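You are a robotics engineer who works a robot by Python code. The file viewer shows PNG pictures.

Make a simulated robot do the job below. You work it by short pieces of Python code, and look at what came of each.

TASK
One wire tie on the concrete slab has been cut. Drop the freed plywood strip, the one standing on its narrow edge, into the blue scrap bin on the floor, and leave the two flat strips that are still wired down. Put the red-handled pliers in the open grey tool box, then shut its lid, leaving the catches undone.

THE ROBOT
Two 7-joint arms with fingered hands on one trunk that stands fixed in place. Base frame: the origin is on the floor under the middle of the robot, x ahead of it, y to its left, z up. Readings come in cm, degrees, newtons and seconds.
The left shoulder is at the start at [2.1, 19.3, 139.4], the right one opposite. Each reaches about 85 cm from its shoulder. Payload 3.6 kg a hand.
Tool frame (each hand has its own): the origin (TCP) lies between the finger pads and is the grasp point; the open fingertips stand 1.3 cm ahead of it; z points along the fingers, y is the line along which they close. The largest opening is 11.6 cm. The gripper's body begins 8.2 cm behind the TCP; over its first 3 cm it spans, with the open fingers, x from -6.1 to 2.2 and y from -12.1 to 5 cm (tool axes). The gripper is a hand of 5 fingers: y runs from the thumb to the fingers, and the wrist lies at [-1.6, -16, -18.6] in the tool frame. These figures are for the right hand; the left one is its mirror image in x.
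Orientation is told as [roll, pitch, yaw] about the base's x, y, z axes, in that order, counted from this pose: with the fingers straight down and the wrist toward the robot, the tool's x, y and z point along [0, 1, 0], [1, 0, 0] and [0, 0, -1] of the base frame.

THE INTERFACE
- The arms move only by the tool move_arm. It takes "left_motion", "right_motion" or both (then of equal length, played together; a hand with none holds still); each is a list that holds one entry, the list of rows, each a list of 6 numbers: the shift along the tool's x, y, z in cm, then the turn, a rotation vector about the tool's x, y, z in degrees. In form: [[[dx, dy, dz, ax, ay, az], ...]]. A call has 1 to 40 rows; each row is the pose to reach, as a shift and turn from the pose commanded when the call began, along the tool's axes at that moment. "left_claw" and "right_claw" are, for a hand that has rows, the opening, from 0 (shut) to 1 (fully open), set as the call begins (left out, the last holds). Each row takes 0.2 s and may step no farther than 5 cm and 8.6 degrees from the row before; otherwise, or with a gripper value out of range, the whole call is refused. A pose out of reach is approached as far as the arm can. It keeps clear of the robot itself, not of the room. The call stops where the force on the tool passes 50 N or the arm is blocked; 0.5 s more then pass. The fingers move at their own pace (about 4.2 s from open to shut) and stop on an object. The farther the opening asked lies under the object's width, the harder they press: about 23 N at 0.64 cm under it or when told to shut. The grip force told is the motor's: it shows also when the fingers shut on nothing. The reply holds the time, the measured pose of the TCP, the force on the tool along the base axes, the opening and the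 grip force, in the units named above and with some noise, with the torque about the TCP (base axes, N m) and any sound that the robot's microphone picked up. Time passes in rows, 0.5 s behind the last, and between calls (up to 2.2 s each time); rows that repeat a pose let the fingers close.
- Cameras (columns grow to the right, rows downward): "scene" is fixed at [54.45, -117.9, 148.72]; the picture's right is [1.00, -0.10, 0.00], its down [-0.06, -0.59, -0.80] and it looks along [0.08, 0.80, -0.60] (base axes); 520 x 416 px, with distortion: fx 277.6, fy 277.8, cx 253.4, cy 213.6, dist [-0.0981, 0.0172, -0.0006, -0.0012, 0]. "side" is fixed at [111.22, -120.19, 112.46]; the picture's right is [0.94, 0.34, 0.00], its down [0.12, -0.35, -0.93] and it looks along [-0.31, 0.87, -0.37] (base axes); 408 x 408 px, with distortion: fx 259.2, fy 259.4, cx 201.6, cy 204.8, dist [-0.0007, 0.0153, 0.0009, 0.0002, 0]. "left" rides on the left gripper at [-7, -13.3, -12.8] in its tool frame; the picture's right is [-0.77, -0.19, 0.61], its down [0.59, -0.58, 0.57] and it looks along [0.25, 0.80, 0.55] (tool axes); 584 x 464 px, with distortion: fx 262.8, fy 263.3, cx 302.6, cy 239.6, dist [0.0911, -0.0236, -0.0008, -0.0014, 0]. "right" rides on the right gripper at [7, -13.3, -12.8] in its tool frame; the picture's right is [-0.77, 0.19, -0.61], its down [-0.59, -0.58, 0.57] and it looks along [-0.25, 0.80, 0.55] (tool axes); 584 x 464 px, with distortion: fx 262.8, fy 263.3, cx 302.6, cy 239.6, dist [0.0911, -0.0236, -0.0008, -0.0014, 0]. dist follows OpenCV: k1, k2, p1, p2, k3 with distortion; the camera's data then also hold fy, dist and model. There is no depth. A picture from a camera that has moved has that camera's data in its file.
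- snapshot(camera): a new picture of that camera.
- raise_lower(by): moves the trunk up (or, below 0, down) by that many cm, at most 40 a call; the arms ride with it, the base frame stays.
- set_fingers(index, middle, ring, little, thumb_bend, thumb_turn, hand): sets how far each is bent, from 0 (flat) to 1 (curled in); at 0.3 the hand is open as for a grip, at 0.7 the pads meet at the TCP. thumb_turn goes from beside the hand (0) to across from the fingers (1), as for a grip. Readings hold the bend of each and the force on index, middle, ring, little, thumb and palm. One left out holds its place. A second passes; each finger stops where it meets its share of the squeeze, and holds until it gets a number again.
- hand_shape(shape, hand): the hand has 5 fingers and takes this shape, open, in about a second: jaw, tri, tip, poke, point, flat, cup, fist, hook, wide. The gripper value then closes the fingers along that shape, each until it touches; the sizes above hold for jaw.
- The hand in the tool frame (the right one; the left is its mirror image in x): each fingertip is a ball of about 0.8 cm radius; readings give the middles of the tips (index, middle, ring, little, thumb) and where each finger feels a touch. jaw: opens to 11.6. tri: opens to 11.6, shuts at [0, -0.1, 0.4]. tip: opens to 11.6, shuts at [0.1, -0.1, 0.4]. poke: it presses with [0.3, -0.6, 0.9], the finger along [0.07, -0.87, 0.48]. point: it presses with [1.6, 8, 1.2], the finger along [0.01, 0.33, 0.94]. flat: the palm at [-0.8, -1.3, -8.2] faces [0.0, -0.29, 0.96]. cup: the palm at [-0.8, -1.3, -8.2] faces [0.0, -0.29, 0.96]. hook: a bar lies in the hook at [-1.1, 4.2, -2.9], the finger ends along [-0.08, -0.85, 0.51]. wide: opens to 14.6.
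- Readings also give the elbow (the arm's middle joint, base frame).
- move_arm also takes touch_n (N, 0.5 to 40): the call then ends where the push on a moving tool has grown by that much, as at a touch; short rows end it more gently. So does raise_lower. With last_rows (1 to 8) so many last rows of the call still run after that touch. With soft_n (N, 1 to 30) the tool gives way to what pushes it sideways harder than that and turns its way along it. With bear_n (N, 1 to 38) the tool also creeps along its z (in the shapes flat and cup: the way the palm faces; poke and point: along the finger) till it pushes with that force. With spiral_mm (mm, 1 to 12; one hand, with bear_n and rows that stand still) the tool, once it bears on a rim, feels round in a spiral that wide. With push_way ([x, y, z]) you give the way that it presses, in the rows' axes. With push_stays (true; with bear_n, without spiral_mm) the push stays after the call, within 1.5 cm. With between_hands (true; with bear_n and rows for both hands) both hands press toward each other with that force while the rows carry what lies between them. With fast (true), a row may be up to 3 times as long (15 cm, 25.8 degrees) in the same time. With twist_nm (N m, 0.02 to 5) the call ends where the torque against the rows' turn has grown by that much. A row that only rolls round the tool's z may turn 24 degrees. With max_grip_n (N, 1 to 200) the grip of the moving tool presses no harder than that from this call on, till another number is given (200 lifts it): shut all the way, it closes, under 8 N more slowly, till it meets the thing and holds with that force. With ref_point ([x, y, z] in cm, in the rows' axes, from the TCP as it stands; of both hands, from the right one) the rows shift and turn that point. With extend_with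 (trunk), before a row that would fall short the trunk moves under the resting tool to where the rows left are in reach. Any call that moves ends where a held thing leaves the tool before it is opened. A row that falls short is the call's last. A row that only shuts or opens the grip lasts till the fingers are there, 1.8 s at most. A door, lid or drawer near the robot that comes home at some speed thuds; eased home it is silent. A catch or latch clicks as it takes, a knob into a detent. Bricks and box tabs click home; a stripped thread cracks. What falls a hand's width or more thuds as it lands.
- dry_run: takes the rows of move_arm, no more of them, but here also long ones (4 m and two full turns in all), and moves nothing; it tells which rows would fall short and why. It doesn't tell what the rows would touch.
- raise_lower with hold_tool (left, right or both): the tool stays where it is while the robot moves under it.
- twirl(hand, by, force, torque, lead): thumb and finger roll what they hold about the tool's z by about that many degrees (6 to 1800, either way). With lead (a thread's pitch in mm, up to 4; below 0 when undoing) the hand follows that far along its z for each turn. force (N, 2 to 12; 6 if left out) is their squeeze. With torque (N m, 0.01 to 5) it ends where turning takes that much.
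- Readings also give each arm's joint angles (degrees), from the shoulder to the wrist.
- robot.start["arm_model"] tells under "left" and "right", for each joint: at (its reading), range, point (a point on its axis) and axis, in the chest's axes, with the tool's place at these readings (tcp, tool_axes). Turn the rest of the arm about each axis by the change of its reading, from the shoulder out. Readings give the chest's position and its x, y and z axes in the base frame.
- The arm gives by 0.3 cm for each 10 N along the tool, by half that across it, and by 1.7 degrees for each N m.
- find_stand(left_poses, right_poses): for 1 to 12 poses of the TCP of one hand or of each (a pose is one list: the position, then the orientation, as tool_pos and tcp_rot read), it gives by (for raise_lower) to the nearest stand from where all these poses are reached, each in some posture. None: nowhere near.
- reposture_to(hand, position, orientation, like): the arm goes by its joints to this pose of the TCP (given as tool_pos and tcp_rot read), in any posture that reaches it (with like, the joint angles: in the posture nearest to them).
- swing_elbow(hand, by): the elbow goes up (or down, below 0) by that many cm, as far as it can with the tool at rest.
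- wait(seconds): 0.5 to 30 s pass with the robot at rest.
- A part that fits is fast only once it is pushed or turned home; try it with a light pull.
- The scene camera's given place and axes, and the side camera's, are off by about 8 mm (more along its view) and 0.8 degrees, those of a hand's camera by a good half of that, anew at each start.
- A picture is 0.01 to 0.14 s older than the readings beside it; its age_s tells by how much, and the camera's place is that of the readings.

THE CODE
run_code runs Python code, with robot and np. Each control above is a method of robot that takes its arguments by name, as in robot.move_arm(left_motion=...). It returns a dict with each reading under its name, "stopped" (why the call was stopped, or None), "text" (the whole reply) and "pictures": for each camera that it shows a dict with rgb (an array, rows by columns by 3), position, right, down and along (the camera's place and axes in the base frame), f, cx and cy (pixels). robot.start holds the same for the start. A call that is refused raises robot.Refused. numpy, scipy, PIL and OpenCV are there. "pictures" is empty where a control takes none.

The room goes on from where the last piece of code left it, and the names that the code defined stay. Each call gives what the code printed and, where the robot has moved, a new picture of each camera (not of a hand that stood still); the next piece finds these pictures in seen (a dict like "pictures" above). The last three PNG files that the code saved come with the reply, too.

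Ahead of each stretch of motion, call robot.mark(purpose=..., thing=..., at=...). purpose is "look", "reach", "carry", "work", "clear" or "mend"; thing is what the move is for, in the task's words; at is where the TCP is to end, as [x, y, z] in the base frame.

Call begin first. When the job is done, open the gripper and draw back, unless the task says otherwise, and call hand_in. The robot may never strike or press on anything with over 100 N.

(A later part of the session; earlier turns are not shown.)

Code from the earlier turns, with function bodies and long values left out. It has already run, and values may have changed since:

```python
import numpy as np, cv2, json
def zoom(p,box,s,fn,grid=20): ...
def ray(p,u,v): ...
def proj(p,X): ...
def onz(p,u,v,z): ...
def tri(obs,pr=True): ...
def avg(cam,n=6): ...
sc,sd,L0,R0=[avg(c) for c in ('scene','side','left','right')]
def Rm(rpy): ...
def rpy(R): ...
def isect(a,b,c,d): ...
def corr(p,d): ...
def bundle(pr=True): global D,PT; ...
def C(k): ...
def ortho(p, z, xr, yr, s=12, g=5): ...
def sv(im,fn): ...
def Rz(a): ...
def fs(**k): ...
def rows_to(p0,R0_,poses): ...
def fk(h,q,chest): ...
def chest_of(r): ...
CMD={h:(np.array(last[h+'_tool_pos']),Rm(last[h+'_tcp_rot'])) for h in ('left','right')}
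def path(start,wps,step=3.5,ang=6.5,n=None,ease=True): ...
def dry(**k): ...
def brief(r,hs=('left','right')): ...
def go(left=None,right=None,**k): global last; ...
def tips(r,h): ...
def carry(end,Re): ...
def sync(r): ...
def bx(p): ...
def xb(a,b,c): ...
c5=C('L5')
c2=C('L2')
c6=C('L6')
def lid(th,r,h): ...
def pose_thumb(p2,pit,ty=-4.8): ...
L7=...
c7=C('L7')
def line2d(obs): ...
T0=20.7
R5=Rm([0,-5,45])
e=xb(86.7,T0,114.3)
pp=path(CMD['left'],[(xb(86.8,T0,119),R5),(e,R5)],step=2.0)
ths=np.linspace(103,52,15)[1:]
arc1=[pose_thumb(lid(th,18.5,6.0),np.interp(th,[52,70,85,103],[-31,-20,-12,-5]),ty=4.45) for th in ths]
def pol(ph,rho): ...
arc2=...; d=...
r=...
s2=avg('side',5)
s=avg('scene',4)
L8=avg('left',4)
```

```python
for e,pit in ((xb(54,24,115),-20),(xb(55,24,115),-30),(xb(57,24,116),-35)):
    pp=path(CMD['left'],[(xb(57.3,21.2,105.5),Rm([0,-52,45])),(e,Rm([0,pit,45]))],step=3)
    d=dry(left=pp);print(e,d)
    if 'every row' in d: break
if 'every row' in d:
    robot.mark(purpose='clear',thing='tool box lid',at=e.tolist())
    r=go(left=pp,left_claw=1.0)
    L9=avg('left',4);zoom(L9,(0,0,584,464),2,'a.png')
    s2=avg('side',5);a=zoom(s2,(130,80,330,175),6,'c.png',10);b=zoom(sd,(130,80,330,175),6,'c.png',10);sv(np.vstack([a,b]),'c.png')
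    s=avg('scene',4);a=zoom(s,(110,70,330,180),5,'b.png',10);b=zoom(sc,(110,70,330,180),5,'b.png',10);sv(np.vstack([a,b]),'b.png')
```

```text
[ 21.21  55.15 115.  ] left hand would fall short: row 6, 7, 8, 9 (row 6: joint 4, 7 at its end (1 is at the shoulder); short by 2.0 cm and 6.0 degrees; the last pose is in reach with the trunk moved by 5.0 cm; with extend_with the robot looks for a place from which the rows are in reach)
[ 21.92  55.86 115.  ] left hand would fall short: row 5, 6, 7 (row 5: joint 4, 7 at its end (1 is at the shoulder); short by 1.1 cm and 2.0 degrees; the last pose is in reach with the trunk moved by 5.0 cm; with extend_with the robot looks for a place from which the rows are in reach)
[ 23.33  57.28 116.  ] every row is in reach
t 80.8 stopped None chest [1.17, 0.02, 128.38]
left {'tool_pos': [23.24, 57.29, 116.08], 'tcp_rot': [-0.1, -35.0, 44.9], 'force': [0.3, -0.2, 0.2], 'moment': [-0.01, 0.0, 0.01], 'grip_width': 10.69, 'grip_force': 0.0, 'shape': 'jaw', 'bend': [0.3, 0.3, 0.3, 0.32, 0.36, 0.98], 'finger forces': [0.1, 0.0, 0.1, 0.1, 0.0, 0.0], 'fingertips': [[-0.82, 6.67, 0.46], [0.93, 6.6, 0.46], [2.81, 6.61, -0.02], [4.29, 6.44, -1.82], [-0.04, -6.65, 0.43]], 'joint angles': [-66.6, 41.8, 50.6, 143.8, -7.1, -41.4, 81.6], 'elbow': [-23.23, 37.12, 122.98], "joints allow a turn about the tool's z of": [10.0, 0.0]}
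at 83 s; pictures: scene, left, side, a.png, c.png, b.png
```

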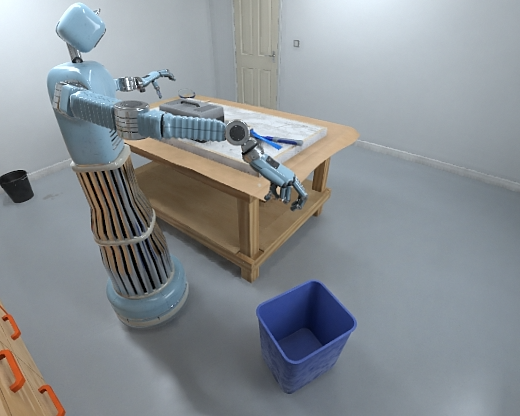

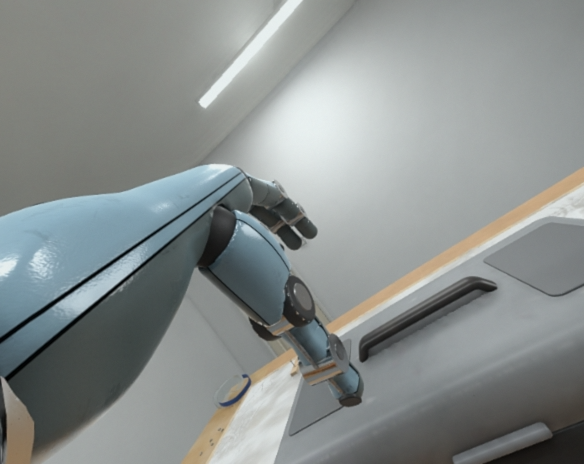

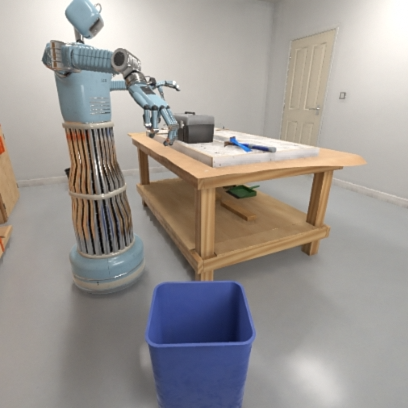

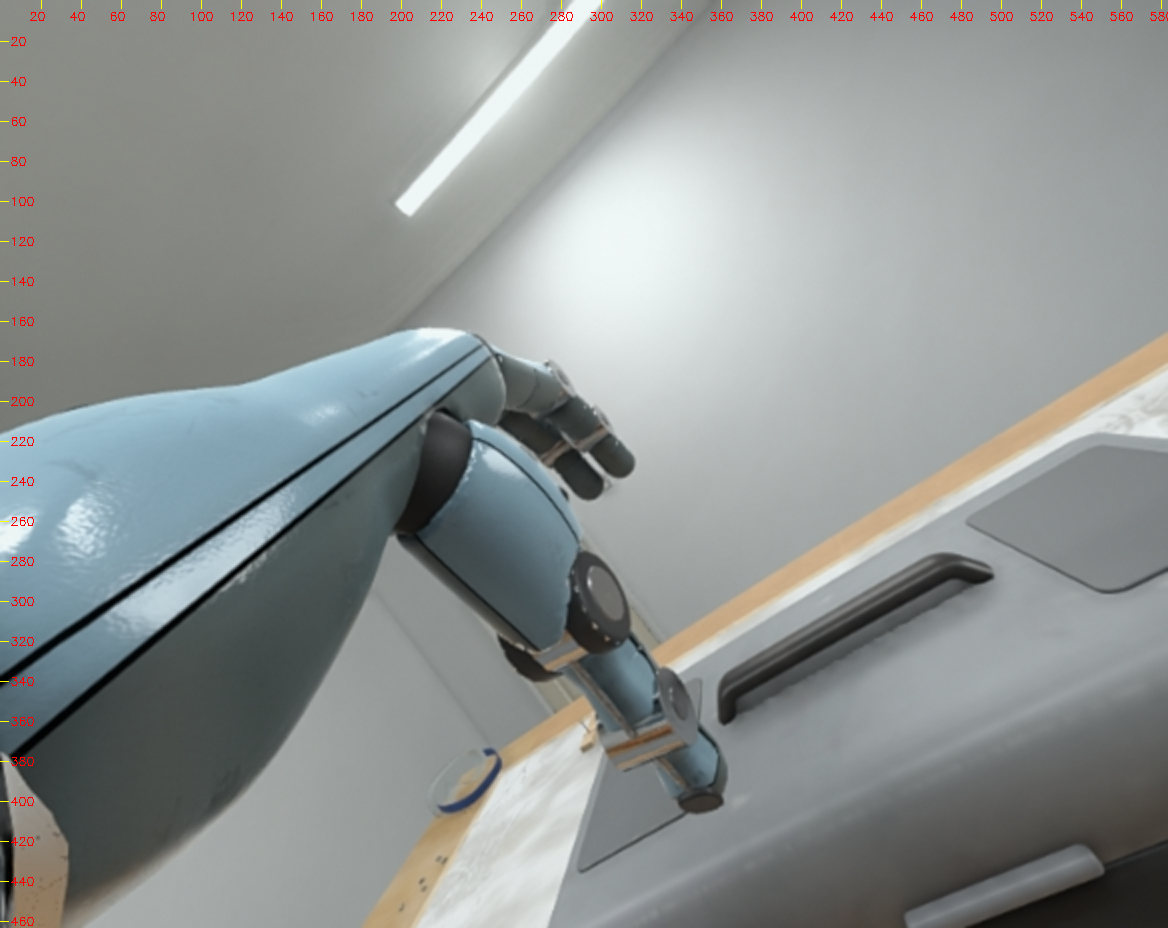

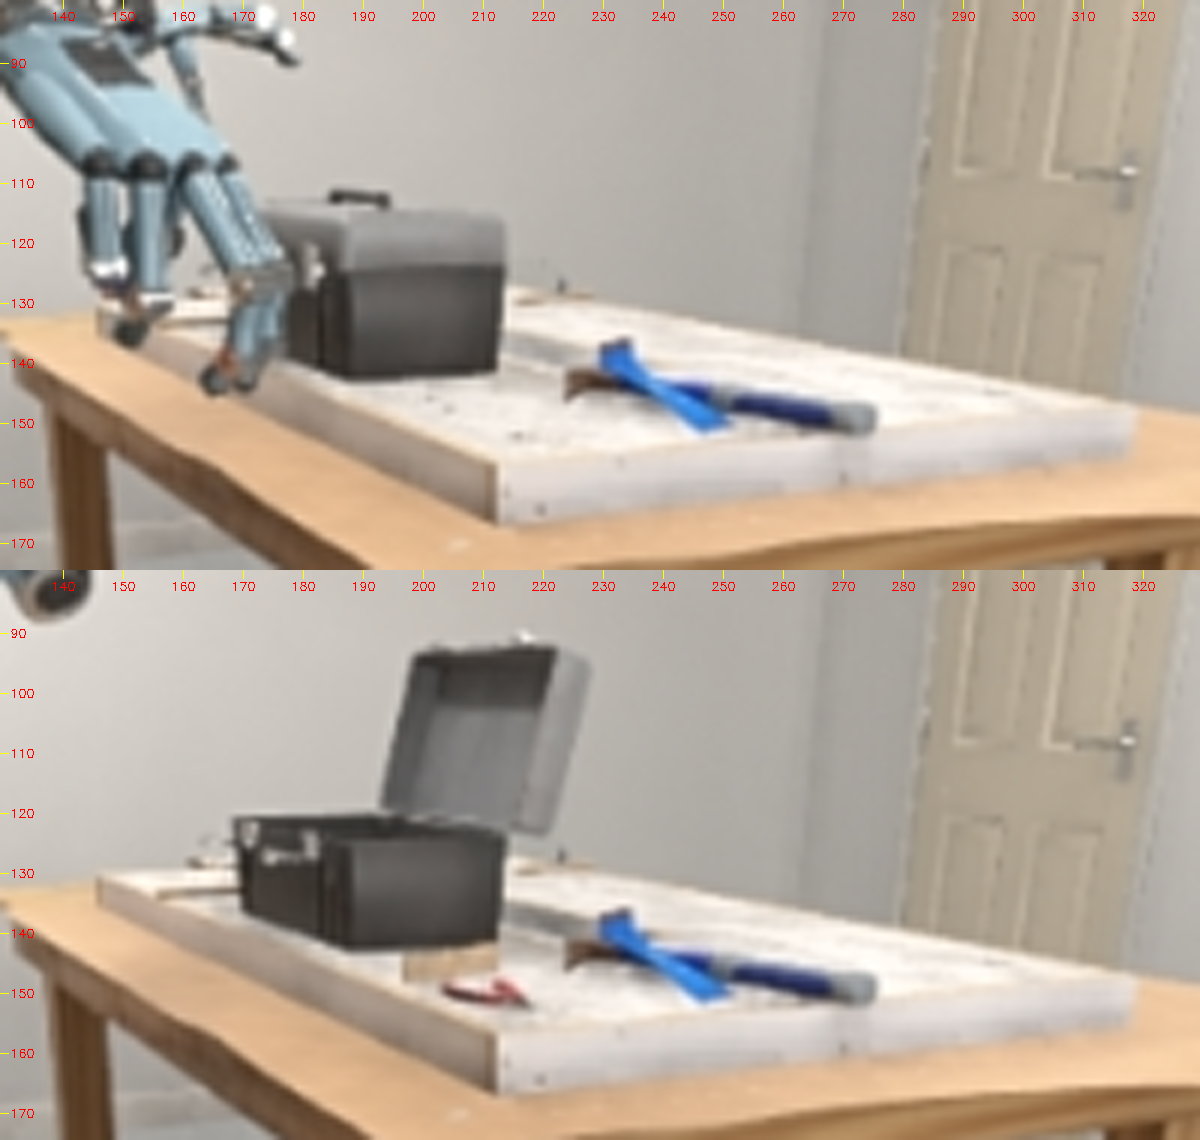

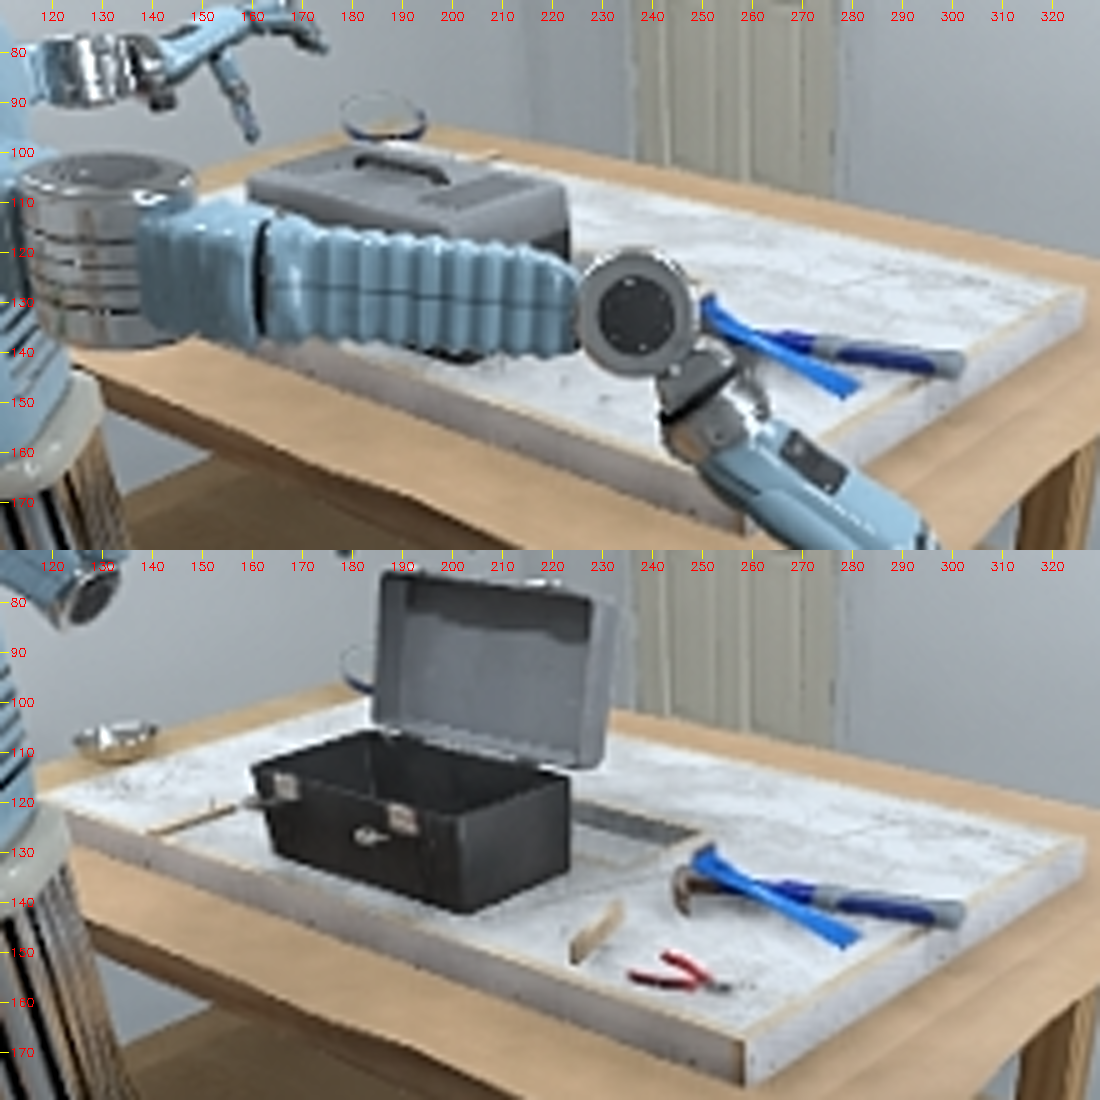

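Request:
hand_in()

```text
Handed in.
```

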